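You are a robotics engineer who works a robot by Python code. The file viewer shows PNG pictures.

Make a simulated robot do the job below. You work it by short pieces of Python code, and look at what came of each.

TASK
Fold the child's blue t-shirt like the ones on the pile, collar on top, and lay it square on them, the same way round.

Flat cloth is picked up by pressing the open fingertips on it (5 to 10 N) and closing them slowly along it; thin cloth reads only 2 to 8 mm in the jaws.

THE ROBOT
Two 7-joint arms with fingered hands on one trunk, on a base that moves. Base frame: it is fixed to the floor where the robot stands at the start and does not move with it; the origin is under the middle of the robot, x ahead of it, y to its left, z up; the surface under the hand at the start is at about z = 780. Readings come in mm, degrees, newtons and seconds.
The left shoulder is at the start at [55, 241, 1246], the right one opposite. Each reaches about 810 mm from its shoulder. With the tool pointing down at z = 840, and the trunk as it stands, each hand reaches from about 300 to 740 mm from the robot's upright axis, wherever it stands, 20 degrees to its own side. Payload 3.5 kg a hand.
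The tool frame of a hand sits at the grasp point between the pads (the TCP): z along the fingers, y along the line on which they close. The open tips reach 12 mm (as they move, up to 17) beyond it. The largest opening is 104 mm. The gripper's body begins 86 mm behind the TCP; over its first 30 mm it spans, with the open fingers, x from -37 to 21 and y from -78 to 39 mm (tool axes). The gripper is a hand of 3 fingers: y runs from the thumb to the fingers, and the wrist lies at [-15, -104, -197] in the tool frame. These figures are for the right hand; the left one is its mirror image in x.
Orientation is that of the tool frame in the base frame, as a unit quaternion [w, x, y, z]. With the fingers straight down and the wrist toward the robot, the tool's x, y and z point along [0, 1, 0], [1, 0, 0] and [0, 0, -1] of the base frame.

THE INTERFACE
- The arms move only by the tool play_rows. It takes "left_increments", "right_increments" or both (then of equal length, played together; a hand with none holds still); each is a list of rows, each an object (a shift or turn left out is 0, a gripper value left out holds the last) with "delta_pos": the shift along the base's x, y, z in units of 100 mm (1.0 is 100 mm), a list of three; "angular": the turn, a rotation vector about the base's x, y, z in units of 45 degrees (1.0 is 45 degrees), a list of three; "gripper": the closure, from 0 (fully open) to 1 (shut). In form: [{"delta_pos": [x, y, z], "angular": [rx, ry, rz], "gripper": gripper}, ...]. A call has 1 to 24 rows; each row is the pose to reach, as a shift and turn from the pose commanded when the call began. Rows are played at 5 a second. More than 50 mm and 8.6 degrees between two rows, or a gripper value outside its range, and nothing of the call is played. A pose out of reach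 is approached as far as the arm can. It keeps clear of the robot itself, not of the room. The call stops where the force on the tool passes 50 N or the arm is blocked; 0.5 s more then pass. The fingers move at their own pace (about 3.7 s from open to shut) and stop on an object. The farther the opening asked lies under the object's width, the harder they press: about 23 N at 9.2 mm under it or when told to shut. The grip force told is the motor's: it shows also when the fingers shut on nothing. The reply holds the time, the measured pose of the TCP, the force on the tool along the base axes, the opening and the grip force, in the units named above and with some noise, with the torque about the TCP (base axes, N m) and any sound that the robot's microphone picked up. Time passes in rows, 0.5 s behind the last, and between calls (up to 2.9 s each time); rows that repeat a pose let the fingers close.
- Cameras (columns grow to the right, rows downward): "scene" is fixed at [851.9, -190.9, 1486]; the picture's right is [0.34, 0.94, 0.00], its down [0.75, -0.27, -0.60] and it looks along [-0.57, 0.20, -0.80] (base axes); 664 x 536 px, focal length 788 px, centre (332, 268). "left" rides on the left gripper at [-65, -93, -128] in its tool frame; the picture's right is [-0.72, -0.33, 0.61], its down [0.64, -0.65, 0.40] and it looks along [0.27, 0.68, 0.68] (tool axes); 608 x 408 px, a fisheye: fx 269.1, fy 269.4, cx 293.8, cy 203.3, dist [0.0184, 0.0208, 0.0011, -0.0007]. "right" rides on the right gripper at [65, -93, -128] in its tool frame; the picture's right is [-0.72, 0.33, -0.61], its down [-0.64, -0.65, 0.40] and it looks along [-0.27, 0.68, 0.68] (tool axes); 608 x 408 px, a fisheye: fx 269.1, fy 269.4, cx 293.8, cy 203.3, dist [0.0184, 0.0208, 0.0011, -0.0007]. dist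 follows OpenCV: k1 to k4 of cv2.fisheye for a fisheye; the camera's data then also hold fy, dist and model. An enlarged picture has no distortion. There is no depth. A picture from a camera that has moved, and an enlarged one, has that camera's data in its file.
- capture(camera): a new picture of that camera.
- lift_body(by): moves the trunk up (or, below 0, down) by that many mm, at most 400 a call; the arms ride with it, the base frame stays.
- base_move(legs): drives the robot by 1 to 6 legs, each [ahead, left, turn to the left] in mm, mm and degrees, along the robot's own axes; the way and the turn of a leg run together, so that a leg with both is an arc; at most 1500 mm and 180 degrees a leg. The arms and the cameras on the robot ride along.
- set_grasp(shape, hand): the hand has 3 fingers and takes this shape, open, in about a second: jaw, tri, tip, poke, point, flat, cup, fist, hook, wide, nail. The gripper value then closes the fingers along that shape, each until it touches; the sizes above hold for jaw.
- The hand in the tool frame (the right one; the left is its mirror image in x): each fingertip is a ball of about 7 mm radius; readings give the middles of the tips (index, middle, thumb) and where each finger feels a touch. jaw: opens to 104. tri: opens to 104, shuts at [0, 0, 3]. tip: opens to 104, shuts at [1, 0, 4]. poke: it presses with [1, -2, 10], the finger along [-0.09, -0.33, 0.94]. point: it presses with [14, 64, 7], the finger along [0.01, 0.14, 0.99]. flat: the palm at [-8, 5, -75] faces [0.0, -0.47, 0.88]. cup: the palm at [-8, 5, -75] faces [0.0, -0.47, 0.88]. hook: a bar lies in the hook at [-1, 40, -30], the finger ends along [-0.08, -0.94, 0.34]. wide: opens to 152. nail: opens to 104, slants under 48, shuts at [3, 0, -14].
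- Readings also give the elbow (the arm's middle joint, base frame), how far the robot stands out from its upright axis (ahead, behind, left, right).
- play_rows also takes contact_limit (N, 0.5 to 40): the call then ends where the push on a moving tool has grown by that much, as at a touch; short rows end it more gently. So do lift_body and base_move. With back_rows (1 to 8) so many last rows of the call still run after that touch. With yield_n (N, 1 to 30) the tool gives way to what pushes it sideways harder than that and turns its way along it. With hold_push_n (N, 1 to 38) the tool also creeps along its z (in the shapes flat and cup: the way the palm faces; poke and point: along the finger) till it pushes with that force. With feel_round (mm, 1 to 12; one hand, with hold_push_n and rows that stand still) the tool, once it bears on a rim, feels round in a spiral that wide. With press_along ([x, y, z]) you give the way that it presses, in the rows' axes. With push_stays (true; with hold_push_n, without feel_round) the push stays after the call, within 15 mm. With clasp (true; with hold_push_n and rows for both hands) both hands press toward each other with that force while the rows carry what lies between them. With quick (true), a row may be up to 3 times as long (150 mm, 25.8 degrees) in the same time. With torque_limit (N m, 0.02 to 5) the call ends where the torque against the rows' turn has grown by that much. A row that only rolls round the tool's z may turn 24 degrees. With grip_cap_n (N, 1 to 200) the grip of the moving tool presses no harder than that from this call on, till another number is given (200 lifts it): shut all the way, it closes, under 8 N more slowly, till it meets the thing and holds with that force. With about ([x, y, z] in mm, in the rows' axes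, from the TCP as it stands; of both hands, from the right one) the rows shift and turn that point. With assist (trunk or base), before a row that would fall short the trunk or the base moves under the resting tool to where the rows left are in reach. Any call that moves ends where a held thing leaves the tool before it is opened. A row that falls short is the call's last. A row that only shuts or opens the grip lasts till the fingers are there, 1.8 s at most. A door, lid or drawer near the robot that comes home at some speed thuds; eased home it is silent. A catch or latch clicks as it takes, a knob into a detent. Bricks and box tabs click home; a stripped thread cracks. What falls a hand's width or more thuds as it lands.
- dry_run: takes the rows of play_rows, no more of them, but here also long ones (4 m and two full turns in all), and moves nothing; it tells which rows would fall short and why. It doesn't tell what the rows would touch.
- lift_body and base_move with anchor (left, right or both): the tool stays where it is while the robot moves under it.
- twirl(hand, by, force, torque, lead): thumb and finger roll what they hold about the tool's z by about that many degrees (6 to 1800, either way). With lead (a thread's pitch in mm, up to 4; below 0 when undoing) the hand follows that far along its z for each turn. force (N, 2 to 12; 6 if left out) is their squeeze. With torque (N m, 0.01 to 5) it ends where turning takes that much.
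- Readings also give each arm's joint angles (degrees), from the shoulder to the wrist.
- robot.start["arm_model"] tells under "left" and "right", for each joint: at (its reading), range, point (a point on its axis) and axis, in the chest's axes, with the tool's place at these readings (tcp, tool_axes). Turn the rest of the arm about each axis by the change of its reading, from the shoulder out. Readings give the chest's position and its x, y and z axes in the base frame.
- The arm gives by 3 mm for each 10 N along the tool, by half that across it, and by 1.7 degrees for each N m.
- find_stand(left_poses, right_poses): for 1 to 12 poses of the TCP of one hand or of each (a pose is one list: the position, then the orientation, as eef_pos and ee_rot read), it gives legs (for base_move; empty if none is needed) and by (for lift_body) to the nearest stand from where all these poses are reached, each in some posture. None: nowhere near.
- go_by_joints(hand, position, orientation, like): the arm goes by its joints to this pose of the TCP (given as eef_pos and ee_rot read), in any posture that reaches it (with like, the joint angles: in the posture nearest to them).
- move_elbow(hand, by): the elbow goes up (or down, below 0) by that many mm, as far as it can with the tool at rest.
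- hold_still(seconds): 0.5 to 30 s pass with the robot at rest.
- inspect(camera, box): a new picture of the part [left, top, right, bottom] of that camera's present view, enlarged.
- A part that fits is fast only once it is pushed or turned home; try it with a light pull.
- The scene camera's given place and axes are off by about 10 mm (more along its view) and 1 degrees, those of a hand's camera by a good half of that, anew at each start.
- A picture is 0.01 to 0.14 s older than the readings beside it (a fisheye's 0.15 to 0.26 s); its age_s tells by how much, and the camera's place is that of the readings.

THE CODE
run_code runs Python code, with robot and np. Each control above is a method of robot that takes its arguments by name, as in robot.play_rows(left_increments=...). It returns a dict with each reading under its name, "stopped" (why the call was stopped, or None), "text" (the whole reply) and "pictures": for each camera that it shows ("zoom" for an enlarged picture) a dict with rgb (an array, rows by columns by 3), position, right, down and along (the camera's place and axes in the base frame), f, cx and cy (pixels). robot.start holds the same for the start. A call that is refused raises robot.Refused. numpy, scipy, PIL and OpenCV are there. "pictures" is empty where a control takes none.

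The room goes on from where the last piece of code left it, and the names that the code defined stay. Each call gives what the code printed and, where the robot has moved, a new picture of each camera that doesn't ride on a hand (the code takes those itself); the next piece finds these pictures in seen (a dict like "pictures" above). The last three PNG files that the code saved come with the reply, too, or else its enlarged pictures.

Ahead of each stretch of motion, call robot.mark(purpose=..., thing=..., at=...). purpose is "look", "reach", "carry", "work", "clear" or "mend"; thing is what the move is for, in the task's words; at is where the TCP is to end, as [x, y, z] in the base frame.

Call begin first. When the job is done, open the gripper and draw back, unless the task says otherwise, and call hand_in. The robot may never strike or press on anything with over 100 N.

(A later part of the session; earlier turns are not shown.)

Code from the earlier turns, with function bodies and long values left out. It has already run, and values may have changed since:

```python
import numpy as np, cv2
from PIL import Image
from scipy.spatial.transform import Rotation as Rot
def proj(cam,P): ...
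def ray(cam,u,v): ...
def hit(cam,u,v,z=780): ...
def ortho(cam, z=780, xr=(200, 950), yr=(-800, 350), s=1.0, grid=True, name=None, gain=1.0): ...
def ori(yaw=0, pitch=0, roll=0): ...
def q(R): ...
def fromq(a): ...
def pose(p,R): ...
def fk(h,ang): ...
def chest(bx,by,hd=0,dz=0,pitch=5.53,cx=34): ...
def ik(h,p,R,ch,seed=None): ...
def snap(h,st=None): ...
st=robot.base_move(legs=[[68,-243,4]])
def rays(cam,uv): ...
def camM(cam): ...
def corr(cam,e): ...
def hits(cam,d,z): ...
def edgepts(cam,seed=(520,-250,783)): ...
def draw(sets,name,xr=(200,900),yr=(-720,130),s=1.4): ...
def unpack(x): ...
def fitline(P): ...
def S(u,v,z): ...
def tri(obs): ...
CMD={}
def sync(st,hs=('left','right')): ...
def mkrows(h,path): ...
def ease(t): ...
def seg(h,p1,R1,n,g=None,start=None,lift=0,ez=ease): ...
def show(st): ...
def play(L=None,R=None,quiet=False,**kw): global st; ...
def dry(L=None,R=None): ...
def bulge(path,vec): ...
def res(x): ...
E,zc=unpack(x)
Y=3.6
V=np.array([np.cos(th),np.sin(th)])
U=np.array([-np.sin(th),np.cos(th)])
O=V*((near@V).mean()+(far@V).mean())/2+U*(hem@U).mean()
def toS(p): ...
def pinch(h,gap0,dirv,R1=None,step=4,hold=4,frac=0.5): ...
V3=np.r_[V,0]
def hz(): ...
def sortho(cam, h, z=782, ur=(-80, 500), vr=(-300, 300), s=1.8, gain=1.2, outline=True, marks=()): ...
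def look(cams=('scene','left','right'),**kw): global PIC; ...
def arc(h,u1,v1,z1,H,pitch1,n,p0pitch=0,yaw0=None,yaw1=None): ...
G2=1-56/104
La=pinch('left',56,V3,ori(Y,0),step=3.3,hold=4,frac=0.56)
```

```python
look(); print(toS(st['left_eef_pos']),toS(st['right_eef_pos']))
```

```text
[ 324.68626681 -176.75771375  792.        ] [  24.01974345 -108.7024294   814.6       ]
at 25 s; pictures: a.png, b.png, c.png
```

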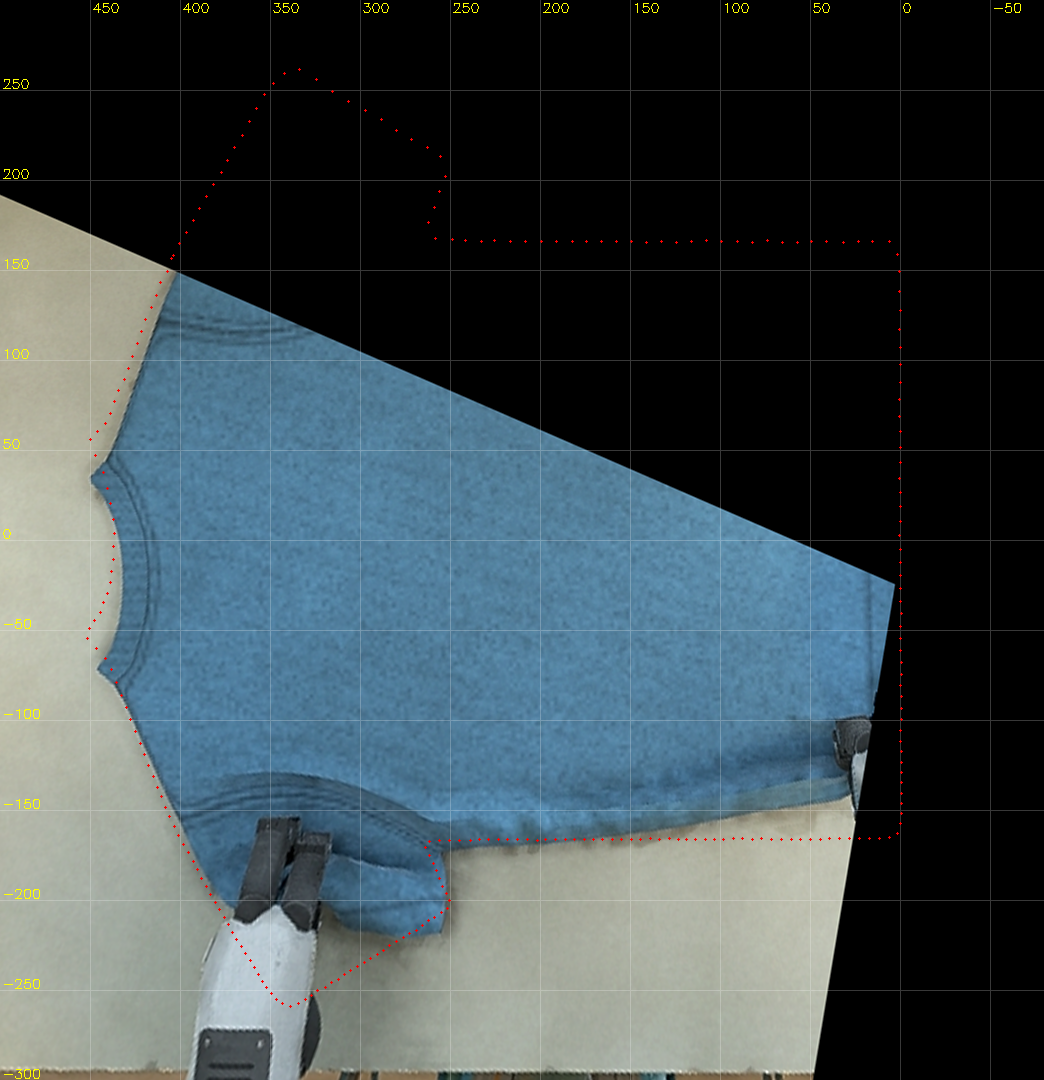

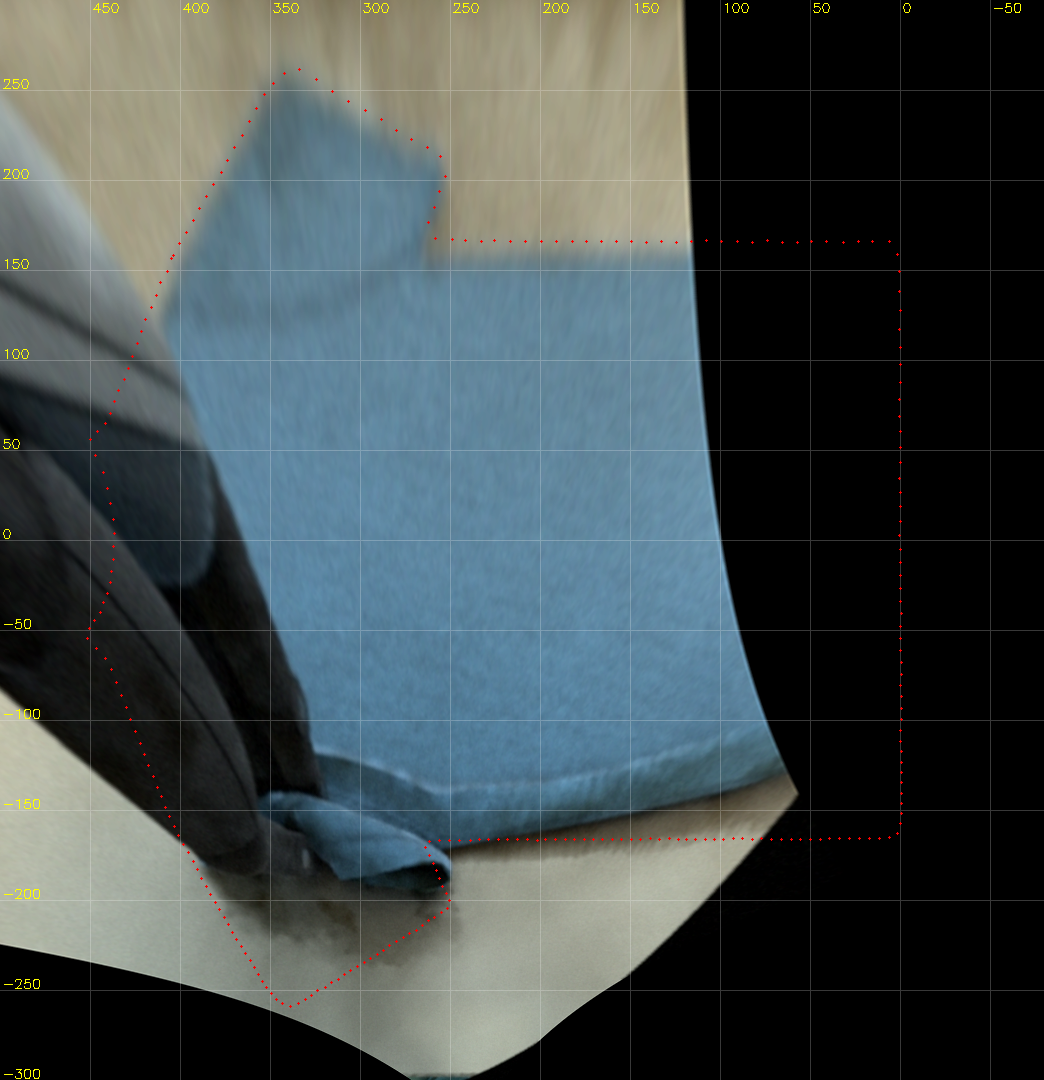

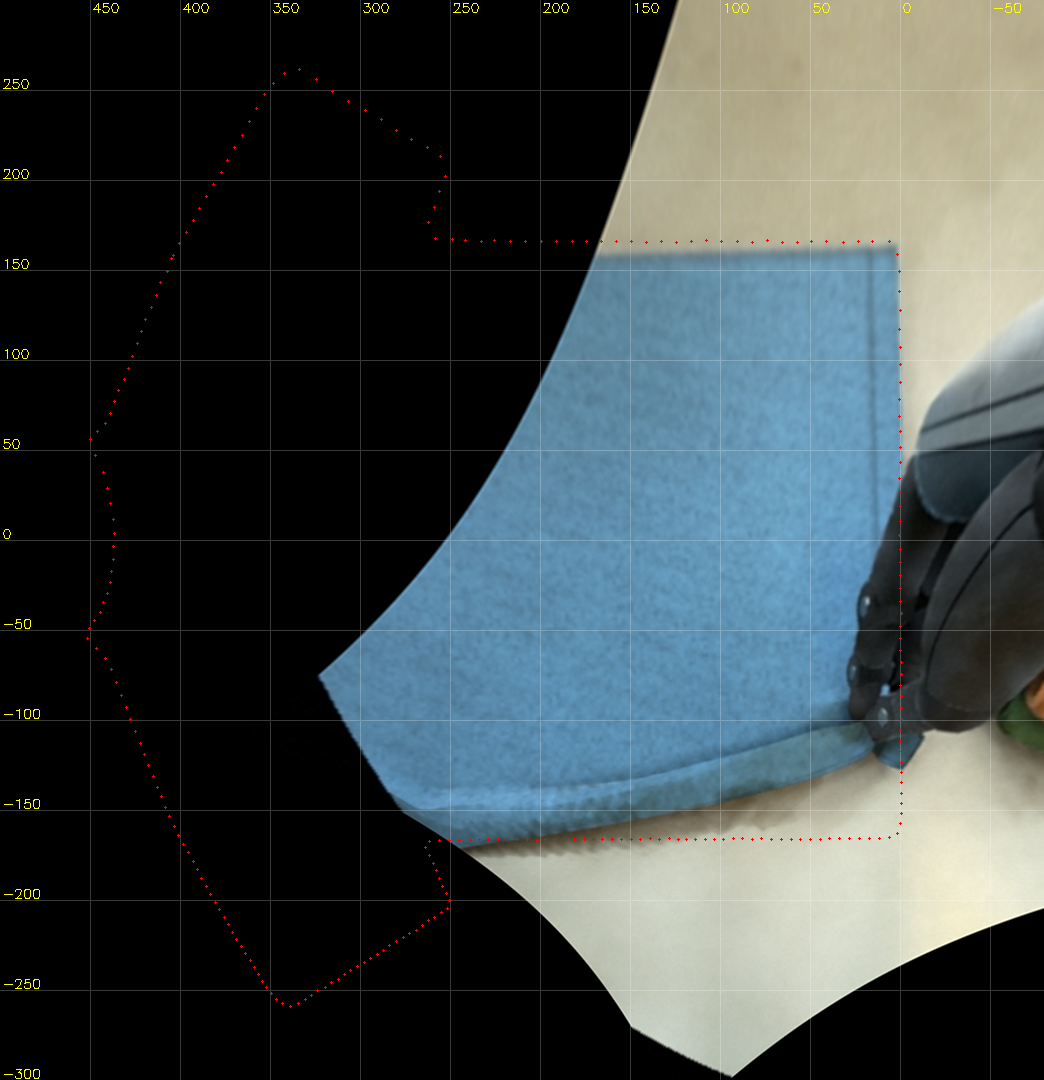

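```python
CMD['left'][0][2]=789.5
La=arc('left',326,-20,806,62,42,20,0)
Ra=[]
a=toS(CMD['right'][0])
for i in range(1,21):
    t=ease(np.clip((i-3)/17,0,1)); Ra.append((S(24,a[1]+(-56-a[1])*t,a[2]+(804-a[2])*t+12*np.sin(np.pi*t)),ori(Y,18.5+(48-18.5)*t),None))
dry(La,Ra)
robot.mark(purpose='work',thing="fold the near side of the blue t-shirt in",at=[float(a) for a in La[-1][0]])
play(La,Ra)
look()
```

```text
every row is in reach
left fingertips at the last pose, as now bent (base frame): [[537.0, -82.0, 797.0], [537.0, -66.0, 797.0], [527.0, -79.0, 808.0]]
right fingertips at the last pose, as now bent (base frame): [[518.0, -374.0, 796.0], [518.0, -392.0, 798.0], [514.0, -381.0, 804.0]]
t 29.4 stopped None
left [532.7, -77.7, 804.1] F [1.1, -0.5, 0.2] T [0.09, 0.21, -0.05] gap 5.9 gf 23.2 tips [[-1.1, 8.8, 3.1], [11.0, 8.2, 2.5], [1.0, -5.4, 1.1]] 
    J [67.8, 19.3, -86.2, 62.2, 72.3, -76.6, 43.6] elb [368.0, 93.0, 1111.0] err [-0.3 -0.1 -1.9] [ 0.1 -0.3 -0.1]
right [515.9, -381.4, 804.4] F [-1.7, -2.3, -1.8] T [0.39, -0.15, -0.2] gap 2.0 gf 23.5 tips [[7.3, 8.0, 2.3], [-11.9, 5.3, 3.4], [0.5, -1.0, -0.1]] 
    J [40.6, 12.9, -32.9, 69.7, 32.8, -104.5, 26.4] elb [342.0, -517.0, 1016.0] err [-0.1 -0.1  0.4] [ 0.2 -0.1  0. ]
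  | left joints allow a turn about the tool's z of: [60.0, -50.0]
  | right joints allow a turn about the tool's z of: [70.0, -60.0]
  | trunk travel left (down, up): [-342.0, 412.0]
  | robot x, y, heading: [74.3, -239.7, 4.3]
  | chest position: [110.7, -240.2, 1248.0]
  | chest axes: [[0.9926, 0.0737, -0.0962], [-0.074, 0.9973, 0.0], [0.0959, 0.0071, 0.9954]]
at 29 s; pictures: scene, a.png, b.png, c.png
```

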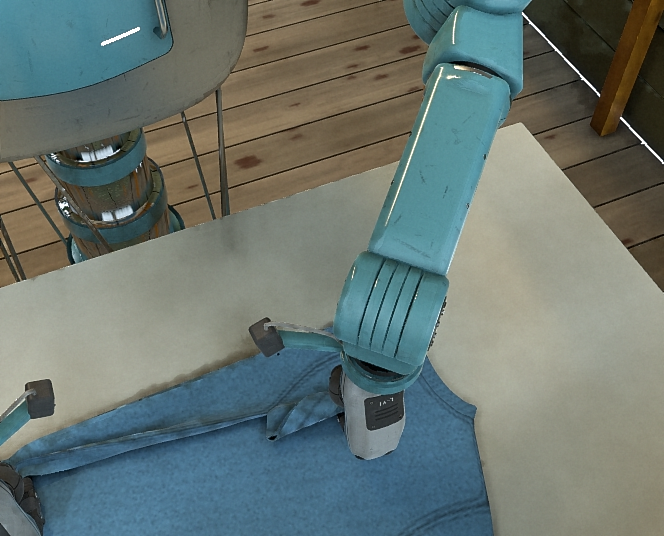

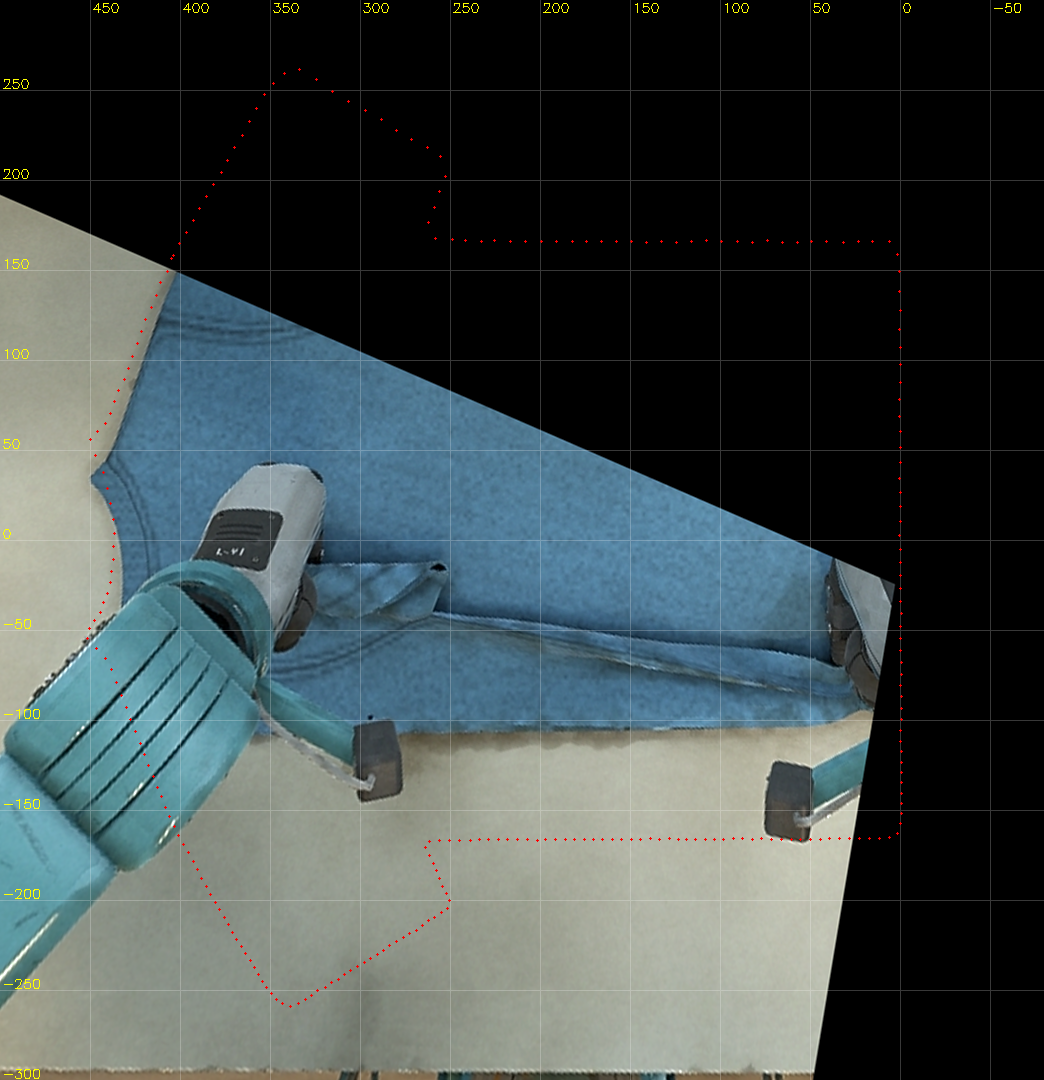

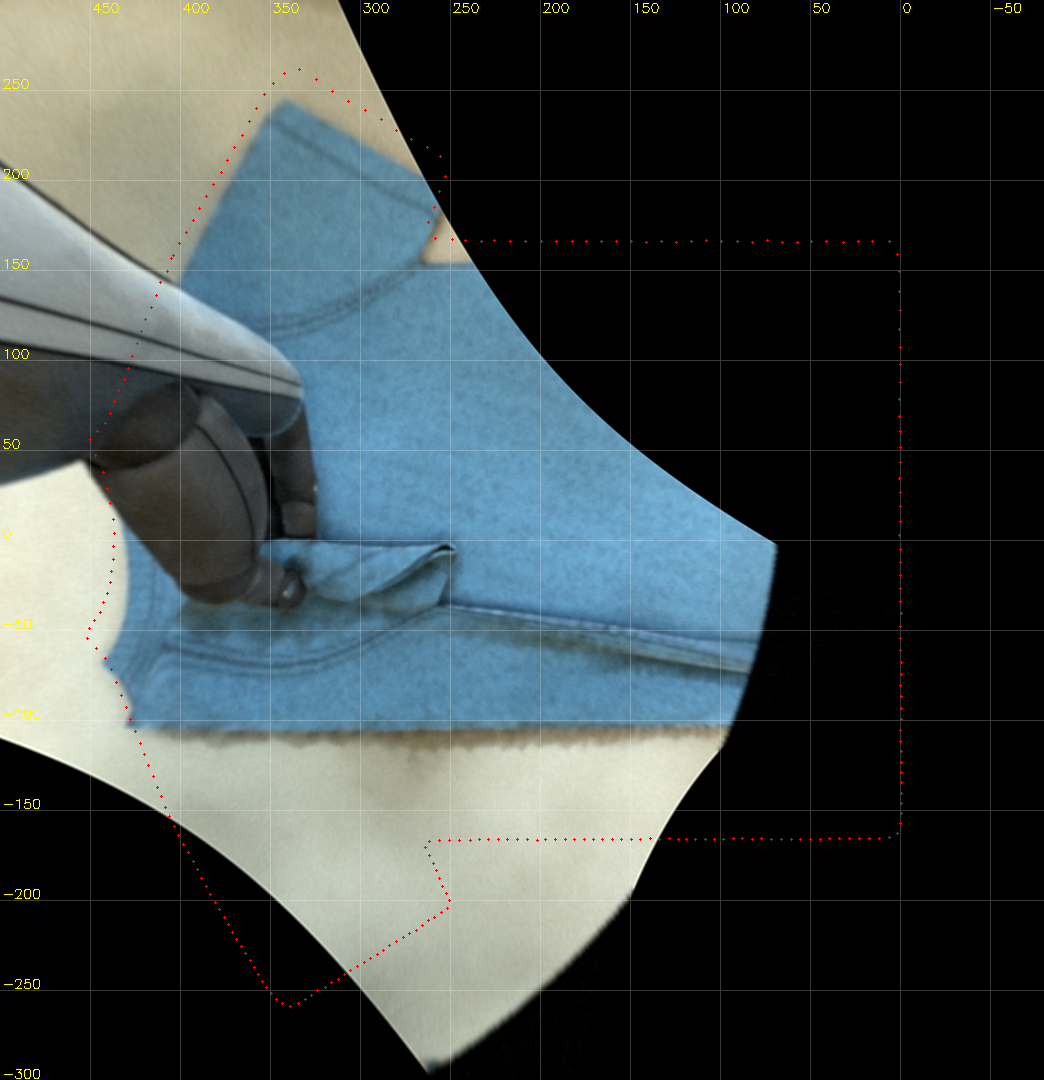

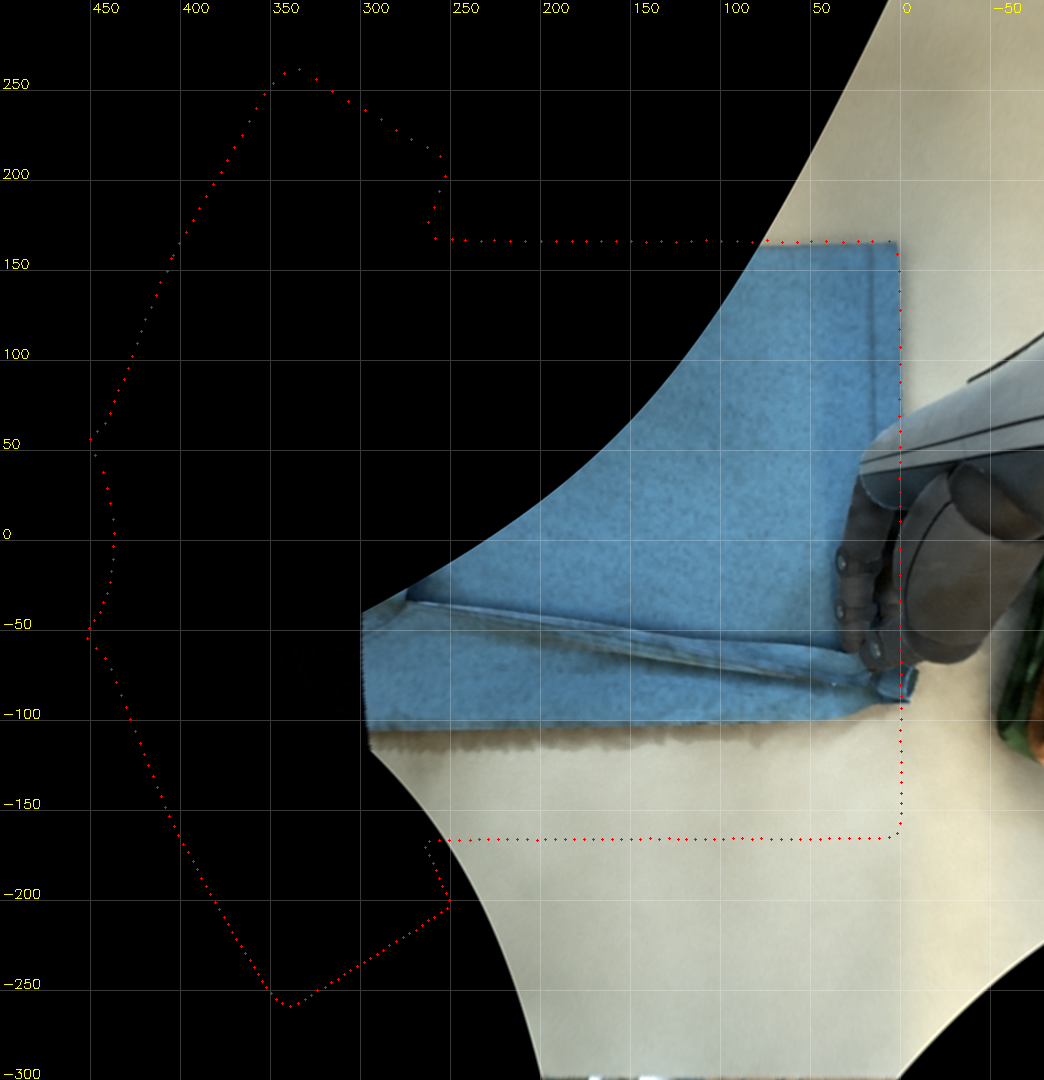

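```python
def tcp_from_tip(Pt,R,gap,which='thumb'):
    y=(gap/2+7)*(-1 if which=='thumb' else 1)
    return np.array(Pt)-R.apply([0,y,3])
def tip_of(h,gap,which='thumb'):
    p,R=CMD[h]; y=(gap/2+7)*(-1 if which=='thumb' else 1); return p+R.apply([0,y,3])
def release(h,gap0,gap1,pitch0,pitch1,dv,dz,n,which='thumb'):
    T0=tip_of(h,gap0,which); out=[]
    for i in range(1,n+1):
        t=i/n; gp=min(gap1,gap0+5.3*i); R=ori(Y,pitch0+(pitch1-pitch0)*min(1,t*1.15))
        T=T0+V3*dv*ease(t)+np.array([0,0,dz*t+2*np.sin(np.pi*t)])
        out.append((tcp_from_tip(T,R,gp,which),R,1-gap1/104))
    return out
La=release('left',5,42,42,3,18,-3,8); Ra=release('right',2,38,48,3,14,-3,8)
robot.mark(purpose='work',thing="lay the near edge of the blue t-shirt flat",at=[float(a) for a in La[-1][0]])
play(La,Ra)
look()
```

```text
t 31.4 stopped None
left [569.8, -75.4, 807.2] F [-0.3, -0.4, 0.3] T [0.04, -0.02, 0.04] gap 42.3 gf 0.1 tips [[-6.8, 28.1, 3.8], [10.8, 28.1, 4.2], [-0.1, -28.8, 3.5]] 
    J [64.3, 32.5, -93.5, 94.1, 25.9, -62.2, 80.2] elb [332.0, 156.0, 1105.0] err [-0.1 -0.1 -1.5] [-0.2 -0.1 -0.1]
right [548.2, -378.9, 807.4] F [-0.1, -0.5, 0.0] T [0.09, -0.01, 0.04] gap 38.3 gf 0.1 tips [[6.4, 26.7, 3.3], [-10.9, 25.6, 4.5], [0.0, -27.3, 2.8]] 
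    J [18.7, 24.3, -35.0, 106.0, 6.3, -75.2, 40.3] elb [243.0, -581.0, 978.0] err [-0.3  0.4  0.8] [ 0.1 -0.1  0. ]
  | left joints allow a turn about the tool's z of: [40.0, -110.0]
  | right joints allow a turn about the tool's z of: [90.0, -200.0]
  | trunk travel left (down, up): [-342.0, 412.0]
  | robot x, y, heading: [74.3, -239.7, 4.3]
  | chest position: [110.6, -240.2, 1248.5]
  | chest axes: [[0.9927, 0.0737, -0.0959], [-0.074, 0.9973, 0.0], [0.0956, 0.0071, 0.9954]]
at 31 s; pictures: scene, a.png, b.png, c.png
```

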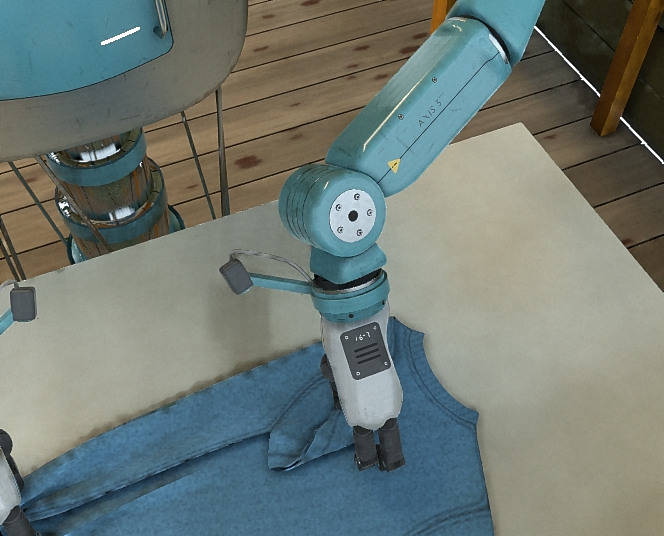

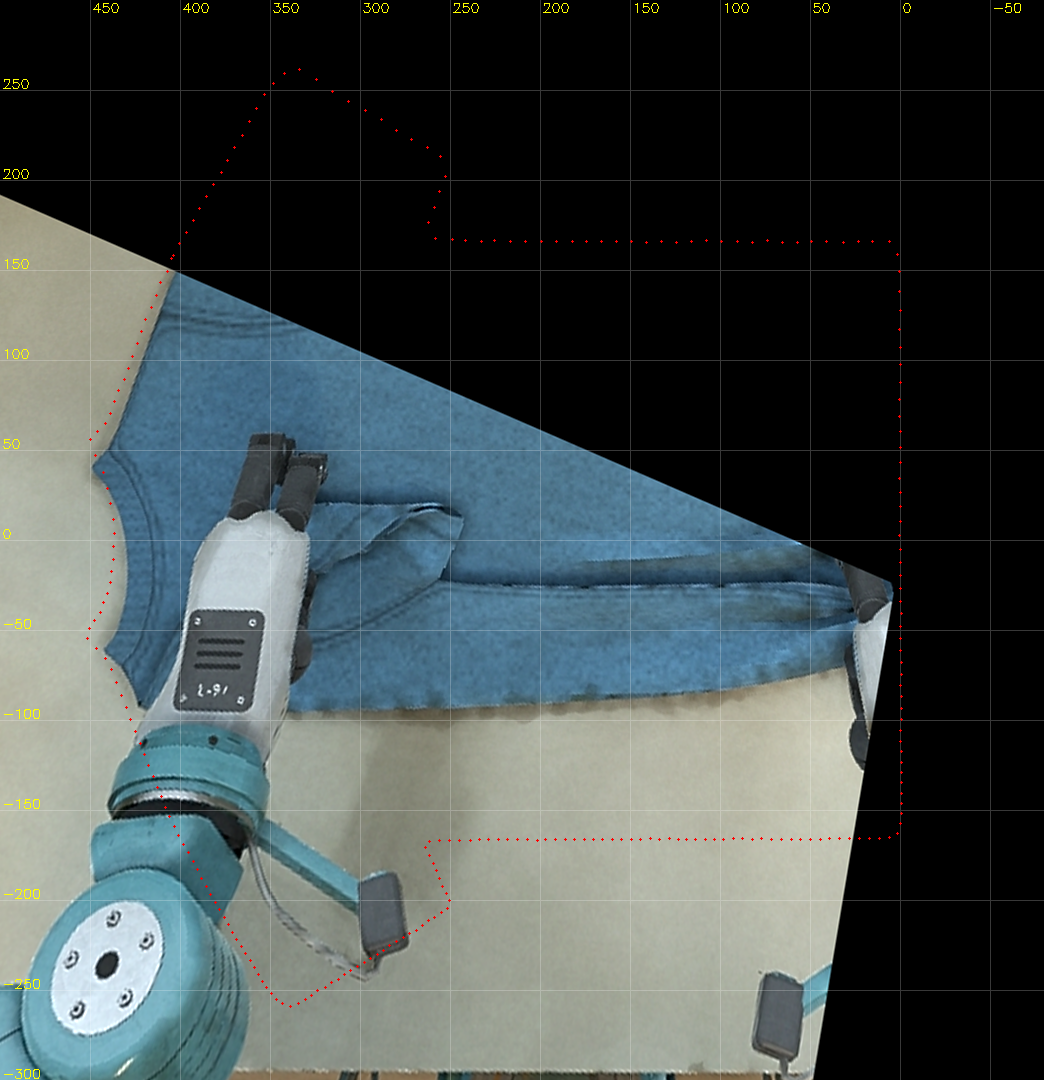

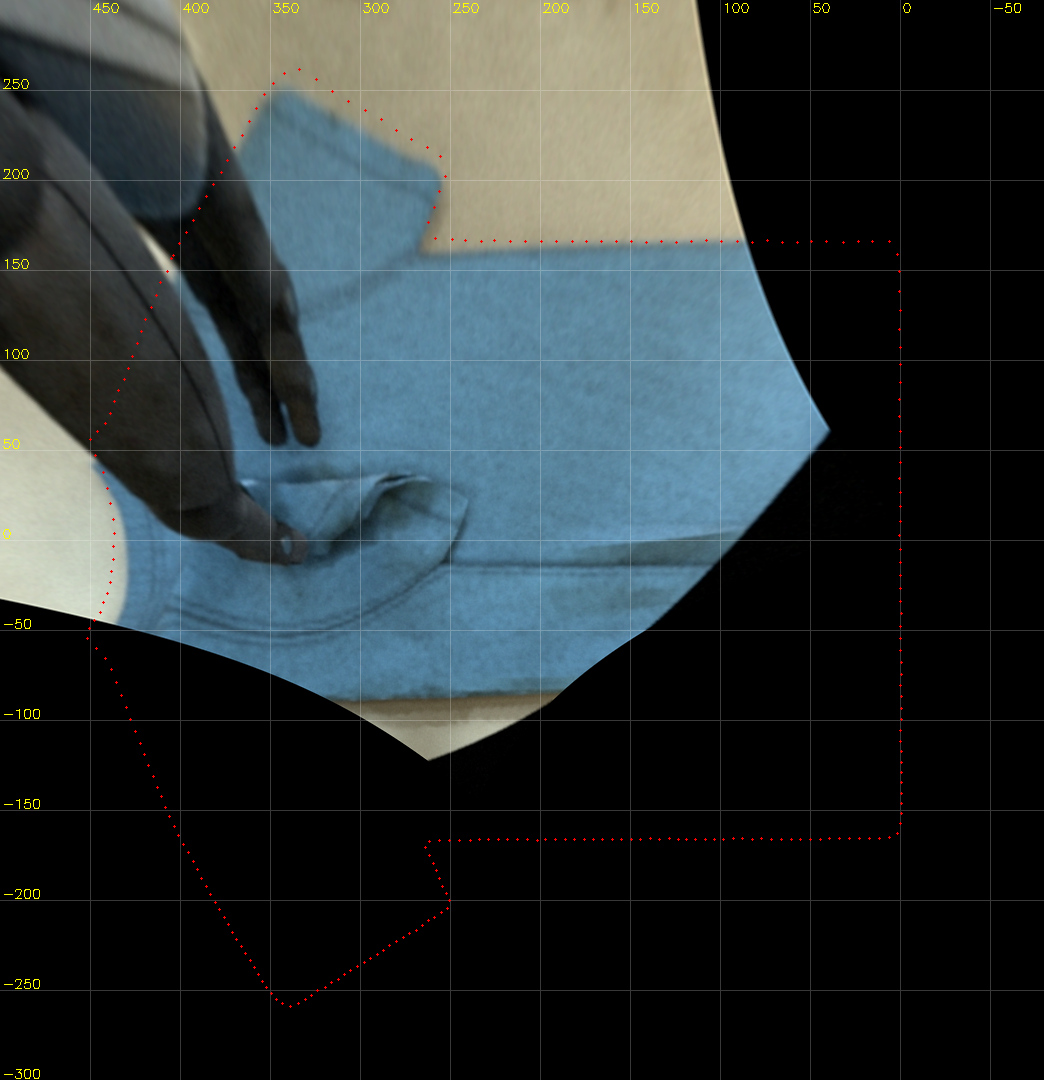

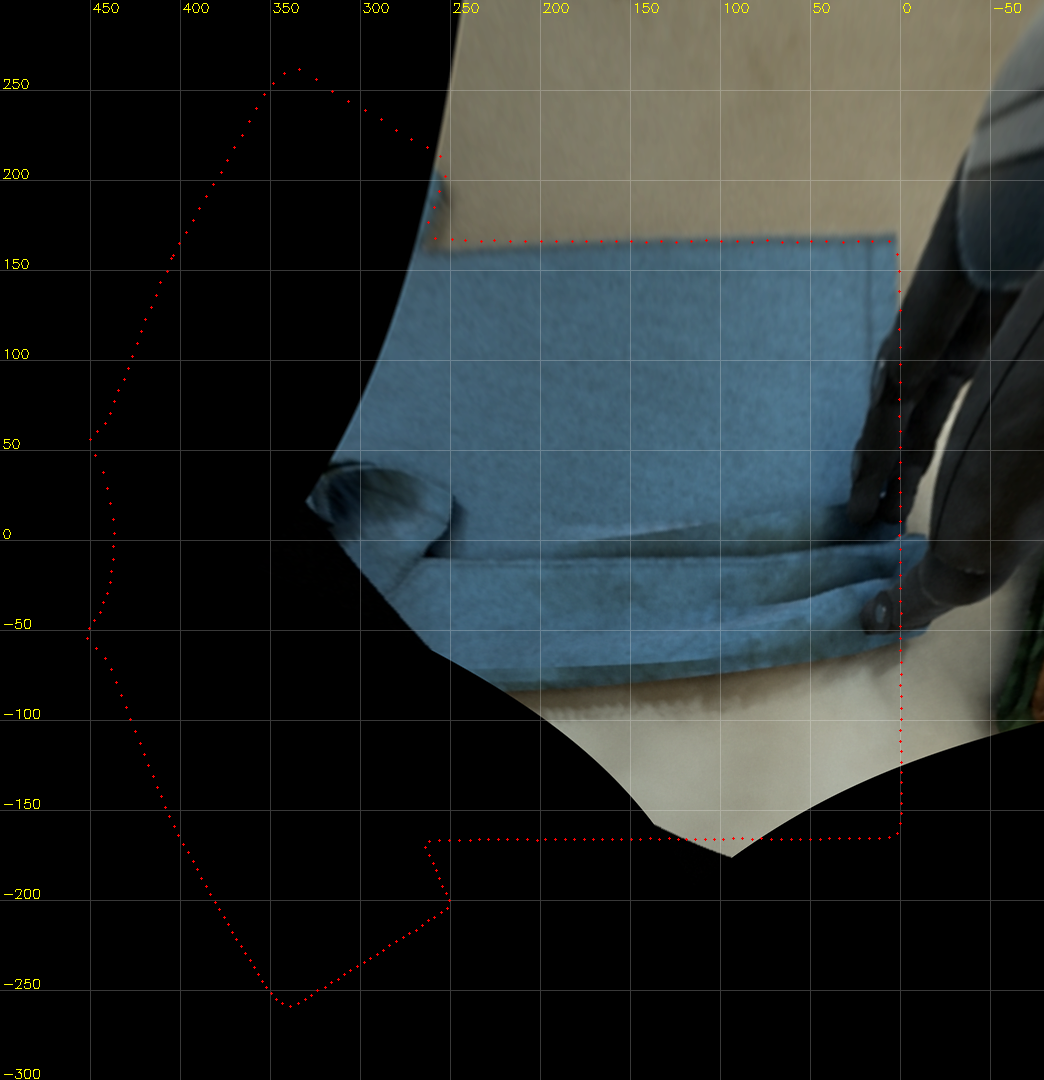

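```python
za=robot.inspect(camera='left',box=[220,150,420,350])['pictures']['zoom']
zb=robot.inspect(camera='right',box=[170,150,370,350])['pictures']['zoom']
zc_=robot.inspect(camera='scene',box=[250,380,420,500])['pictures']['zoom']
print(toS(tip_of('left',42)),toS(tip_of('right',38)))
```

```text
[326.         -11.06726766 807.12730628] [ 24.         -49.58247933 804.93776678]
at 31 s; pictures: 080_zoom.png, 081_zoom.png, 082_zoom.png
```

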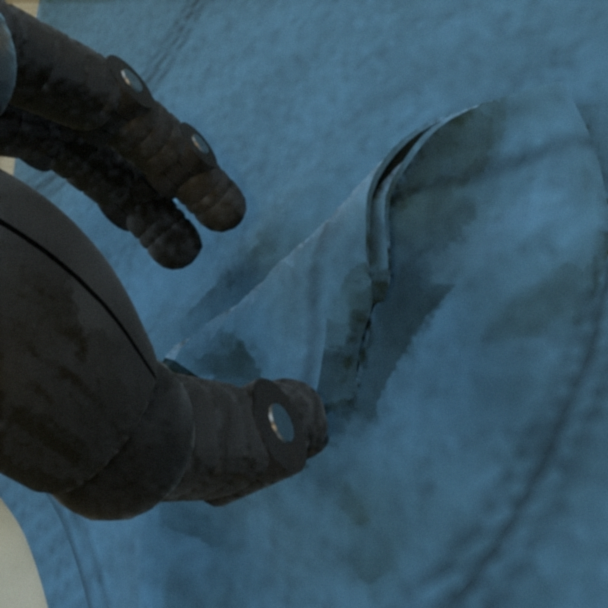

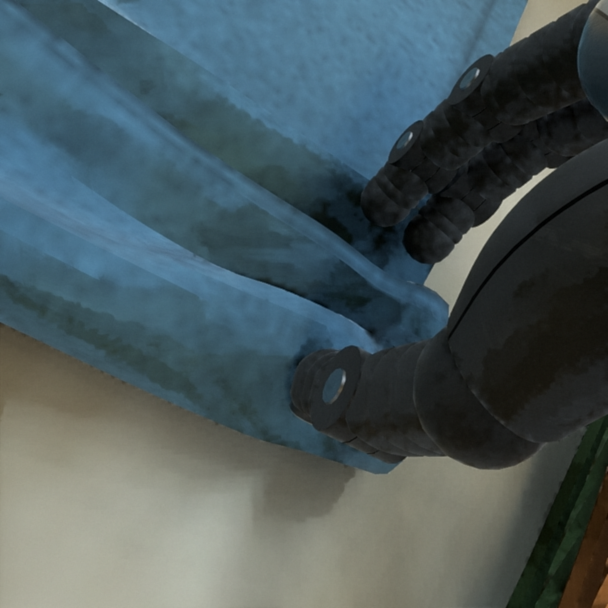

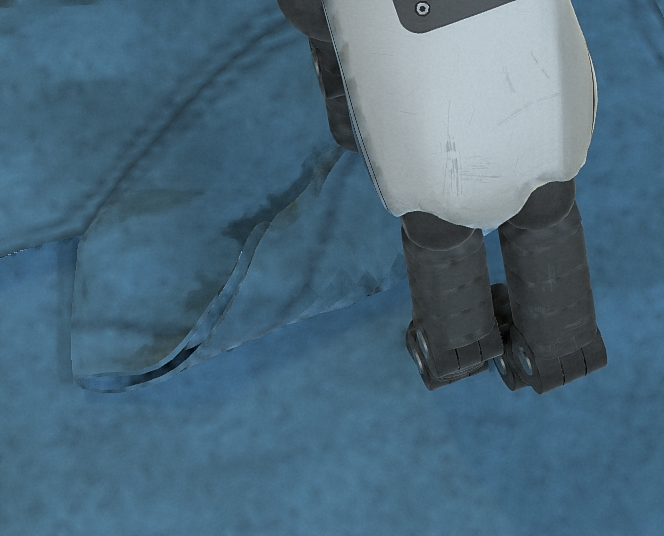

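```python
from scipy.interpolate import CubicSpline, PchipInterpolator
def spline(h,wps,n,Rs=None,g=None,ez=ease):
    # wps: base-frame points; Rs: final rotation
    P=np.array([CMD[h][0]]+[np.array(w,float) for w in wps]); d=np.r_[0,np.cumsum(np.linalg.norm(np.diff(P,axis=0),axis=1)**0.8)]; d/=d[-1]
    cs=PchipInterpolator(d,P); R0_=CMD[h][1]; dv=((Rs if Rs is not None else R0_)*R0_.inv()).as_rotvec()
    return [(cs(ez(i/n)),Rot.from_rotvec(dv*ez(i/n))*R0_,g) for i in range(1,n+1)]
soft=lambda t:0.5*t+0.5*ease(t)
a=toS(CMD['left'][0]); b=toS(CMD['right'][0])
La=spline('left',[S(326,a[1]+8,820),S(326,a[1]+30,832),S(326,a[1]+60,838),S(326,a[1]+95,860)],12,ori(Y,0),G2,ez=soft)
Ra=spline('right',[S(24,b[1]-10,808),S(24,b[1]-14,818),S(24,b[1]-5,845),S(24,b[1]+30,870)],12,ori(Y,0),None,ez=soft)
robot.mark(purpose='clear',thing="blue t-shirt, near side",at=[float(a) for a in La[-1][0]])
play(La,Ra)
look()
```

```text
t 34.3 stopped None
left [664.8, -69.6, 859.1] F [0.0, 0.0, 0.5] T [0.0, 0.05, 0.0] gap 54.4 gf 0.1 tips [[-6.8, 34.6, 3.8], [11.7, 34.9, 4.2], [0.1, -36.2, 3.5]] 
    J [72.2, 25.5, -90.1, 76.9, 36.2, -57.0, 68.1] elb [365.0, 124.0, 1134.0] err [ 0.  -0.2 -0.9] [-0.   0.   0.3]
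right [577.7, -377.2, 870.3] F [-0.2, -0.6, -0.1] T [0.1, -0.05, 0.03] gap 38.2 gf 0.1 tips [[6.4, 26.7, 3.3], [-10.9, 25.6, 4.5], [0.0, -27.3, 2.8]] 
    J [24.9, 23.6, -32.8, 109.9, 8.7, -82.4, 38.1] elb [272.0, -576.0, 988.0] err [-0.7  0.2  0.3] [ 0.  -0.2 -0.1]
  | left joints allow a turn about the tool's z of: [30.0, -70.0]
  | right joints allow a turn about the tool's z of: [80.0, -200.0]
  | trunk travel left (down, up): [-342.0, 412.0]
  | robot x, y, heading: [74.3, -239.7, 4.3]
  | chest position: [110.4, -240.2, 1248.6]
  | chest axes: [[0.9927, 0.0737, -0.0957], [-0.074, 0.9973, 0.0], [0.0954, 0.007, 0.9954]]
at 34 s; pictures: scene, a.png, b.png, c.png
```

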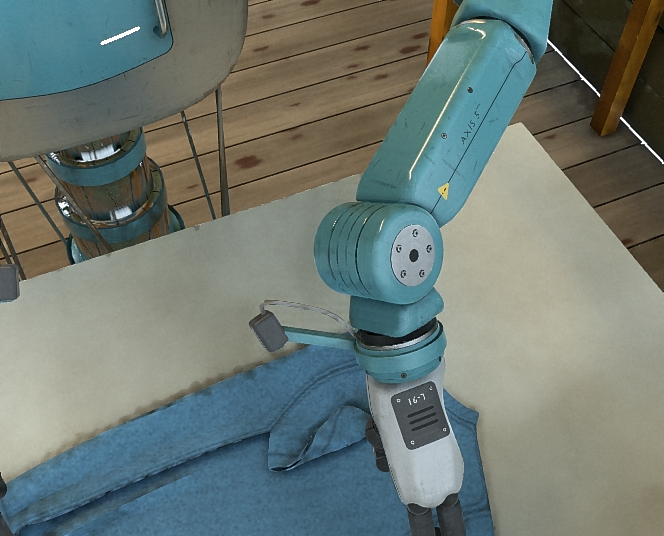

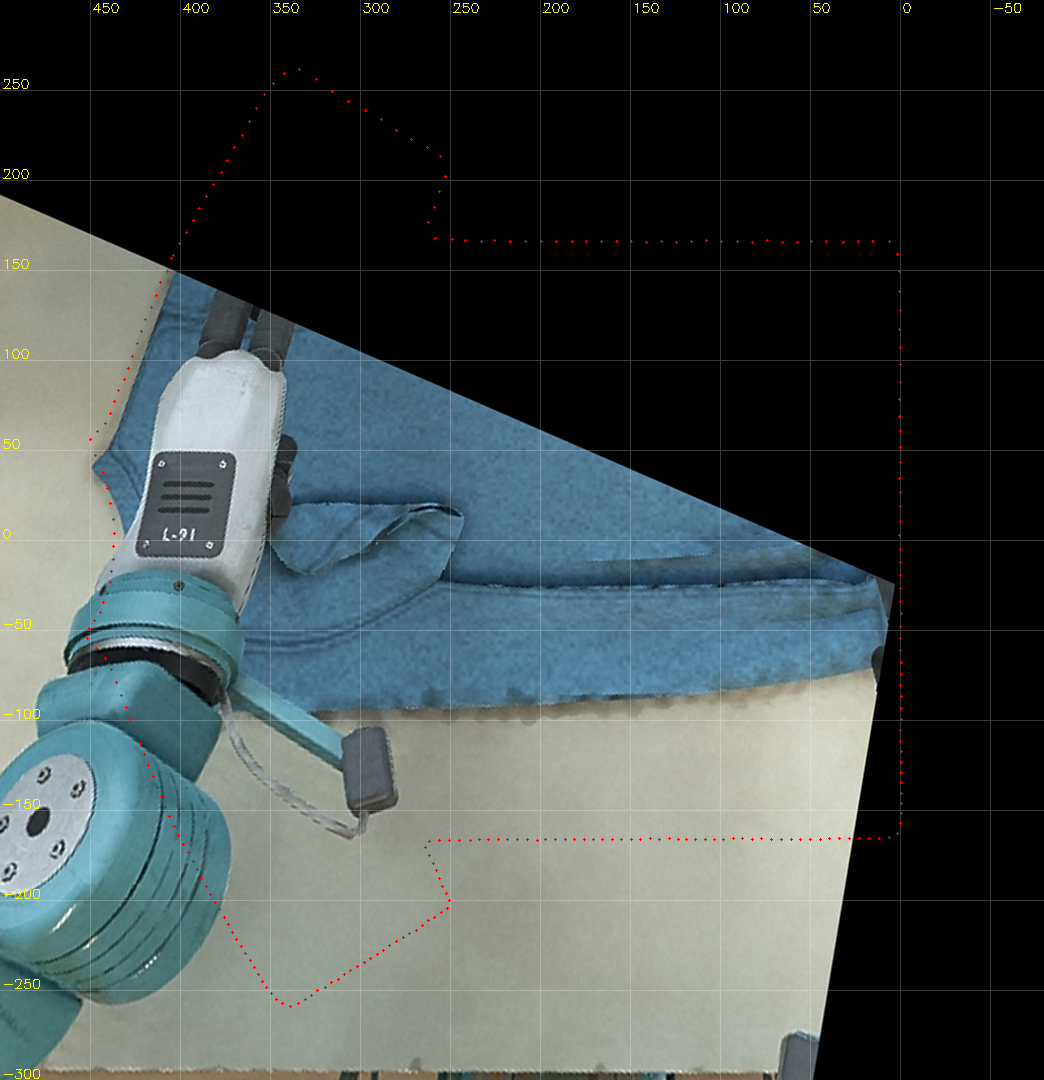

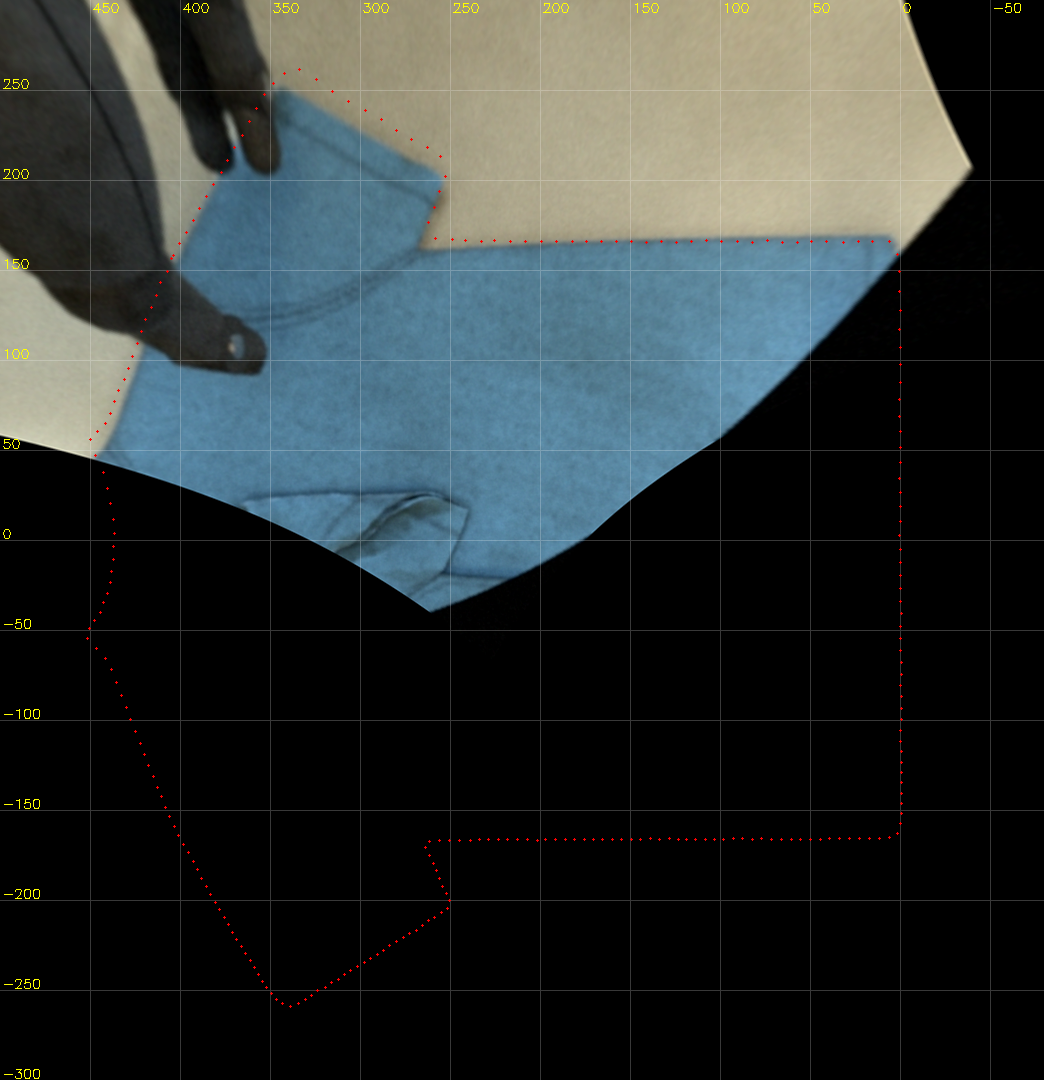

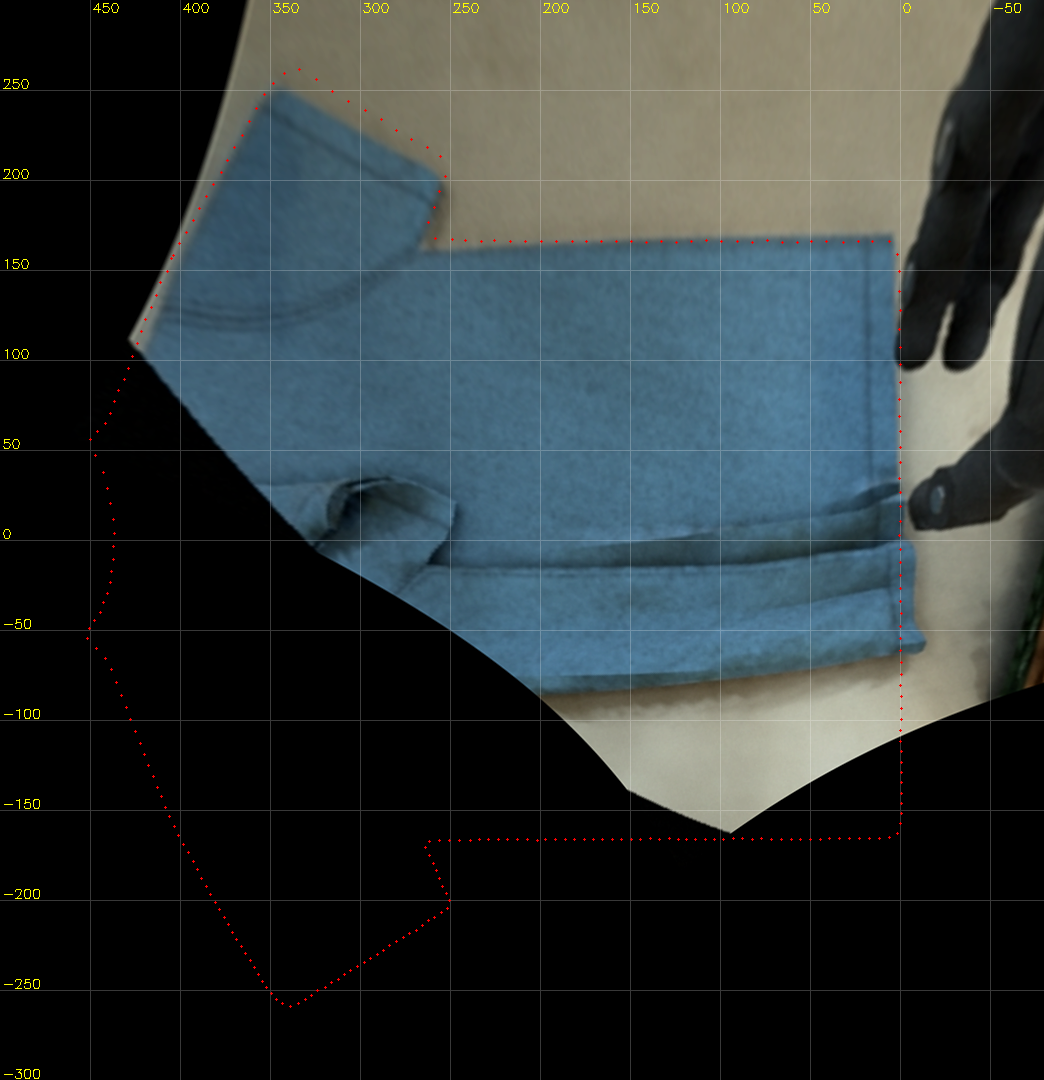

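```python
def zoomat(h,pts,pad=6):
    c=corr(snap(h),E[h]); w=proj(c,np.array(pts)); H,W=c['rgb'].shape[:2]
    b=[max(0,w[:,0].min()-pad),max(0,w[:,1].min()-pad),min(W,w[:,0].max()+pad),min(H,w[:,1].max()+pad)]
    return robot.inspect(camera=h,box=[int(t) for t in b])['pictures']['zoom']
def box(ur,vr,z=795): return [S(u,v,z) for u in ur for v in vr]
def warp(cam,h,z,ur,vr,s):
    c=corr(cam,E[h]); us=np.arange(ur[1],ur[0],-1/s); vs=np.arange(vr[1],vr[0],-1/s)
    UU,VV=np.meshgrid(us,vs); P=np.concatenate([O+UU[...,None]*U+VV[...,None]*V,np.full(UU.shape+(1,),z)],-1)
    w=proj(c,P).astype(np.float32); return cv2.remap(cam['rgb'].astype(np.float32),w[...,0],w[...,1],cv2.INTER_LINEAR)
def sweep(views,ur,vr,zs=np.arange(772,830,1.0),s=1.5,win=5,name='a.png',dus=(-2,-1,0,1,2)):
    sc=[]
    g=lambda a,k:cv2.GaussianBlur(a,(0,0),k*s)
    for z in zs:
        F=[]
        for h,c in views:
            a=np.log(warp(c,h,z,ur,vr,s).mean(2)+5); a=g(a,0.7)-g(a,3); F.append(a/np.sqrt(g(a*a,win)+1e-6))
        t=0;n=0
        for i in range(len(F)):
            for j in range(i):
                t=t+np.max([g(F[i]*np.roll(np.roll(F[j],d,1),0,0),win) for d in dus],0); n+=1
        sc.append(t/n)
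    sc=np.array(sc); Hm=zs[sc.argmax(0)]; C=sc.max(0)
    base=np.clip(warp(views[0][1],views[0][0],792,ur,vr,s)*1.2,0,255).astype(np.uint8)
    col=cv2.applyColorMap(np.clip((Hm-zs[0])/(zs[-1]-zs[0])*255,0,255).astype(np.uint8),cv2.COLORMAP_JET)[...,::-1].copy(); col[C<0.35]=0
    K=max(1,int(1100/base.shape[1])); im=cv2.resize(cv2.addWeighted(base,0.65,col,0.35,0),None,fx=K,fy=K)
    stp=20 if K*s>=2.5 else 25
    for u in range(int(np.ceil(ur[0]/stp))*stp+stp,ur[1],stp):
        cv2.putText(im,str(u),(int((ur[1]-u)*s*K)-10,12),0,0.4,(255,255,0),1)
        for v in range(int(np.ceil(vr[0]/stp))*stp+stp,vr[1],stp):
            r,c=int((vr[1]-v)*s),int((ur[1]-u)*s); cv2.putText(im,str(v),(0,r*K+4),0,0.4,(255,255,0),1)
            if C[r,c]>0.35: cv2.putText(im,str(int(Hm[r,c])),(c*K-12,r*K+4),0,0.4,(255,255,255),1)
    Image.fromarray(im).save(name); return Hm,C
ur,vr=(200,380),(-80,80)
zs_=zoomat('scene',box(ur,vr)); zr_=zoomat('right',box((200,320),(-40,60))); zl_=zoomat('left',box((220,350),(-10,80)))
Hm,C=sweep([('scene',zs_),('left',zl_)],ur,vr,name='a.png')
Hm,C=sweep([('scene',zs_),('right',zr_)],ur,vr,name='b.png')
Image.fromarray(np.hstack([zr_['rgb'],zl_['rgb']])).save('c.png')
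```

```text
at 34 s; pictures: a.png, b.png, c.png
```

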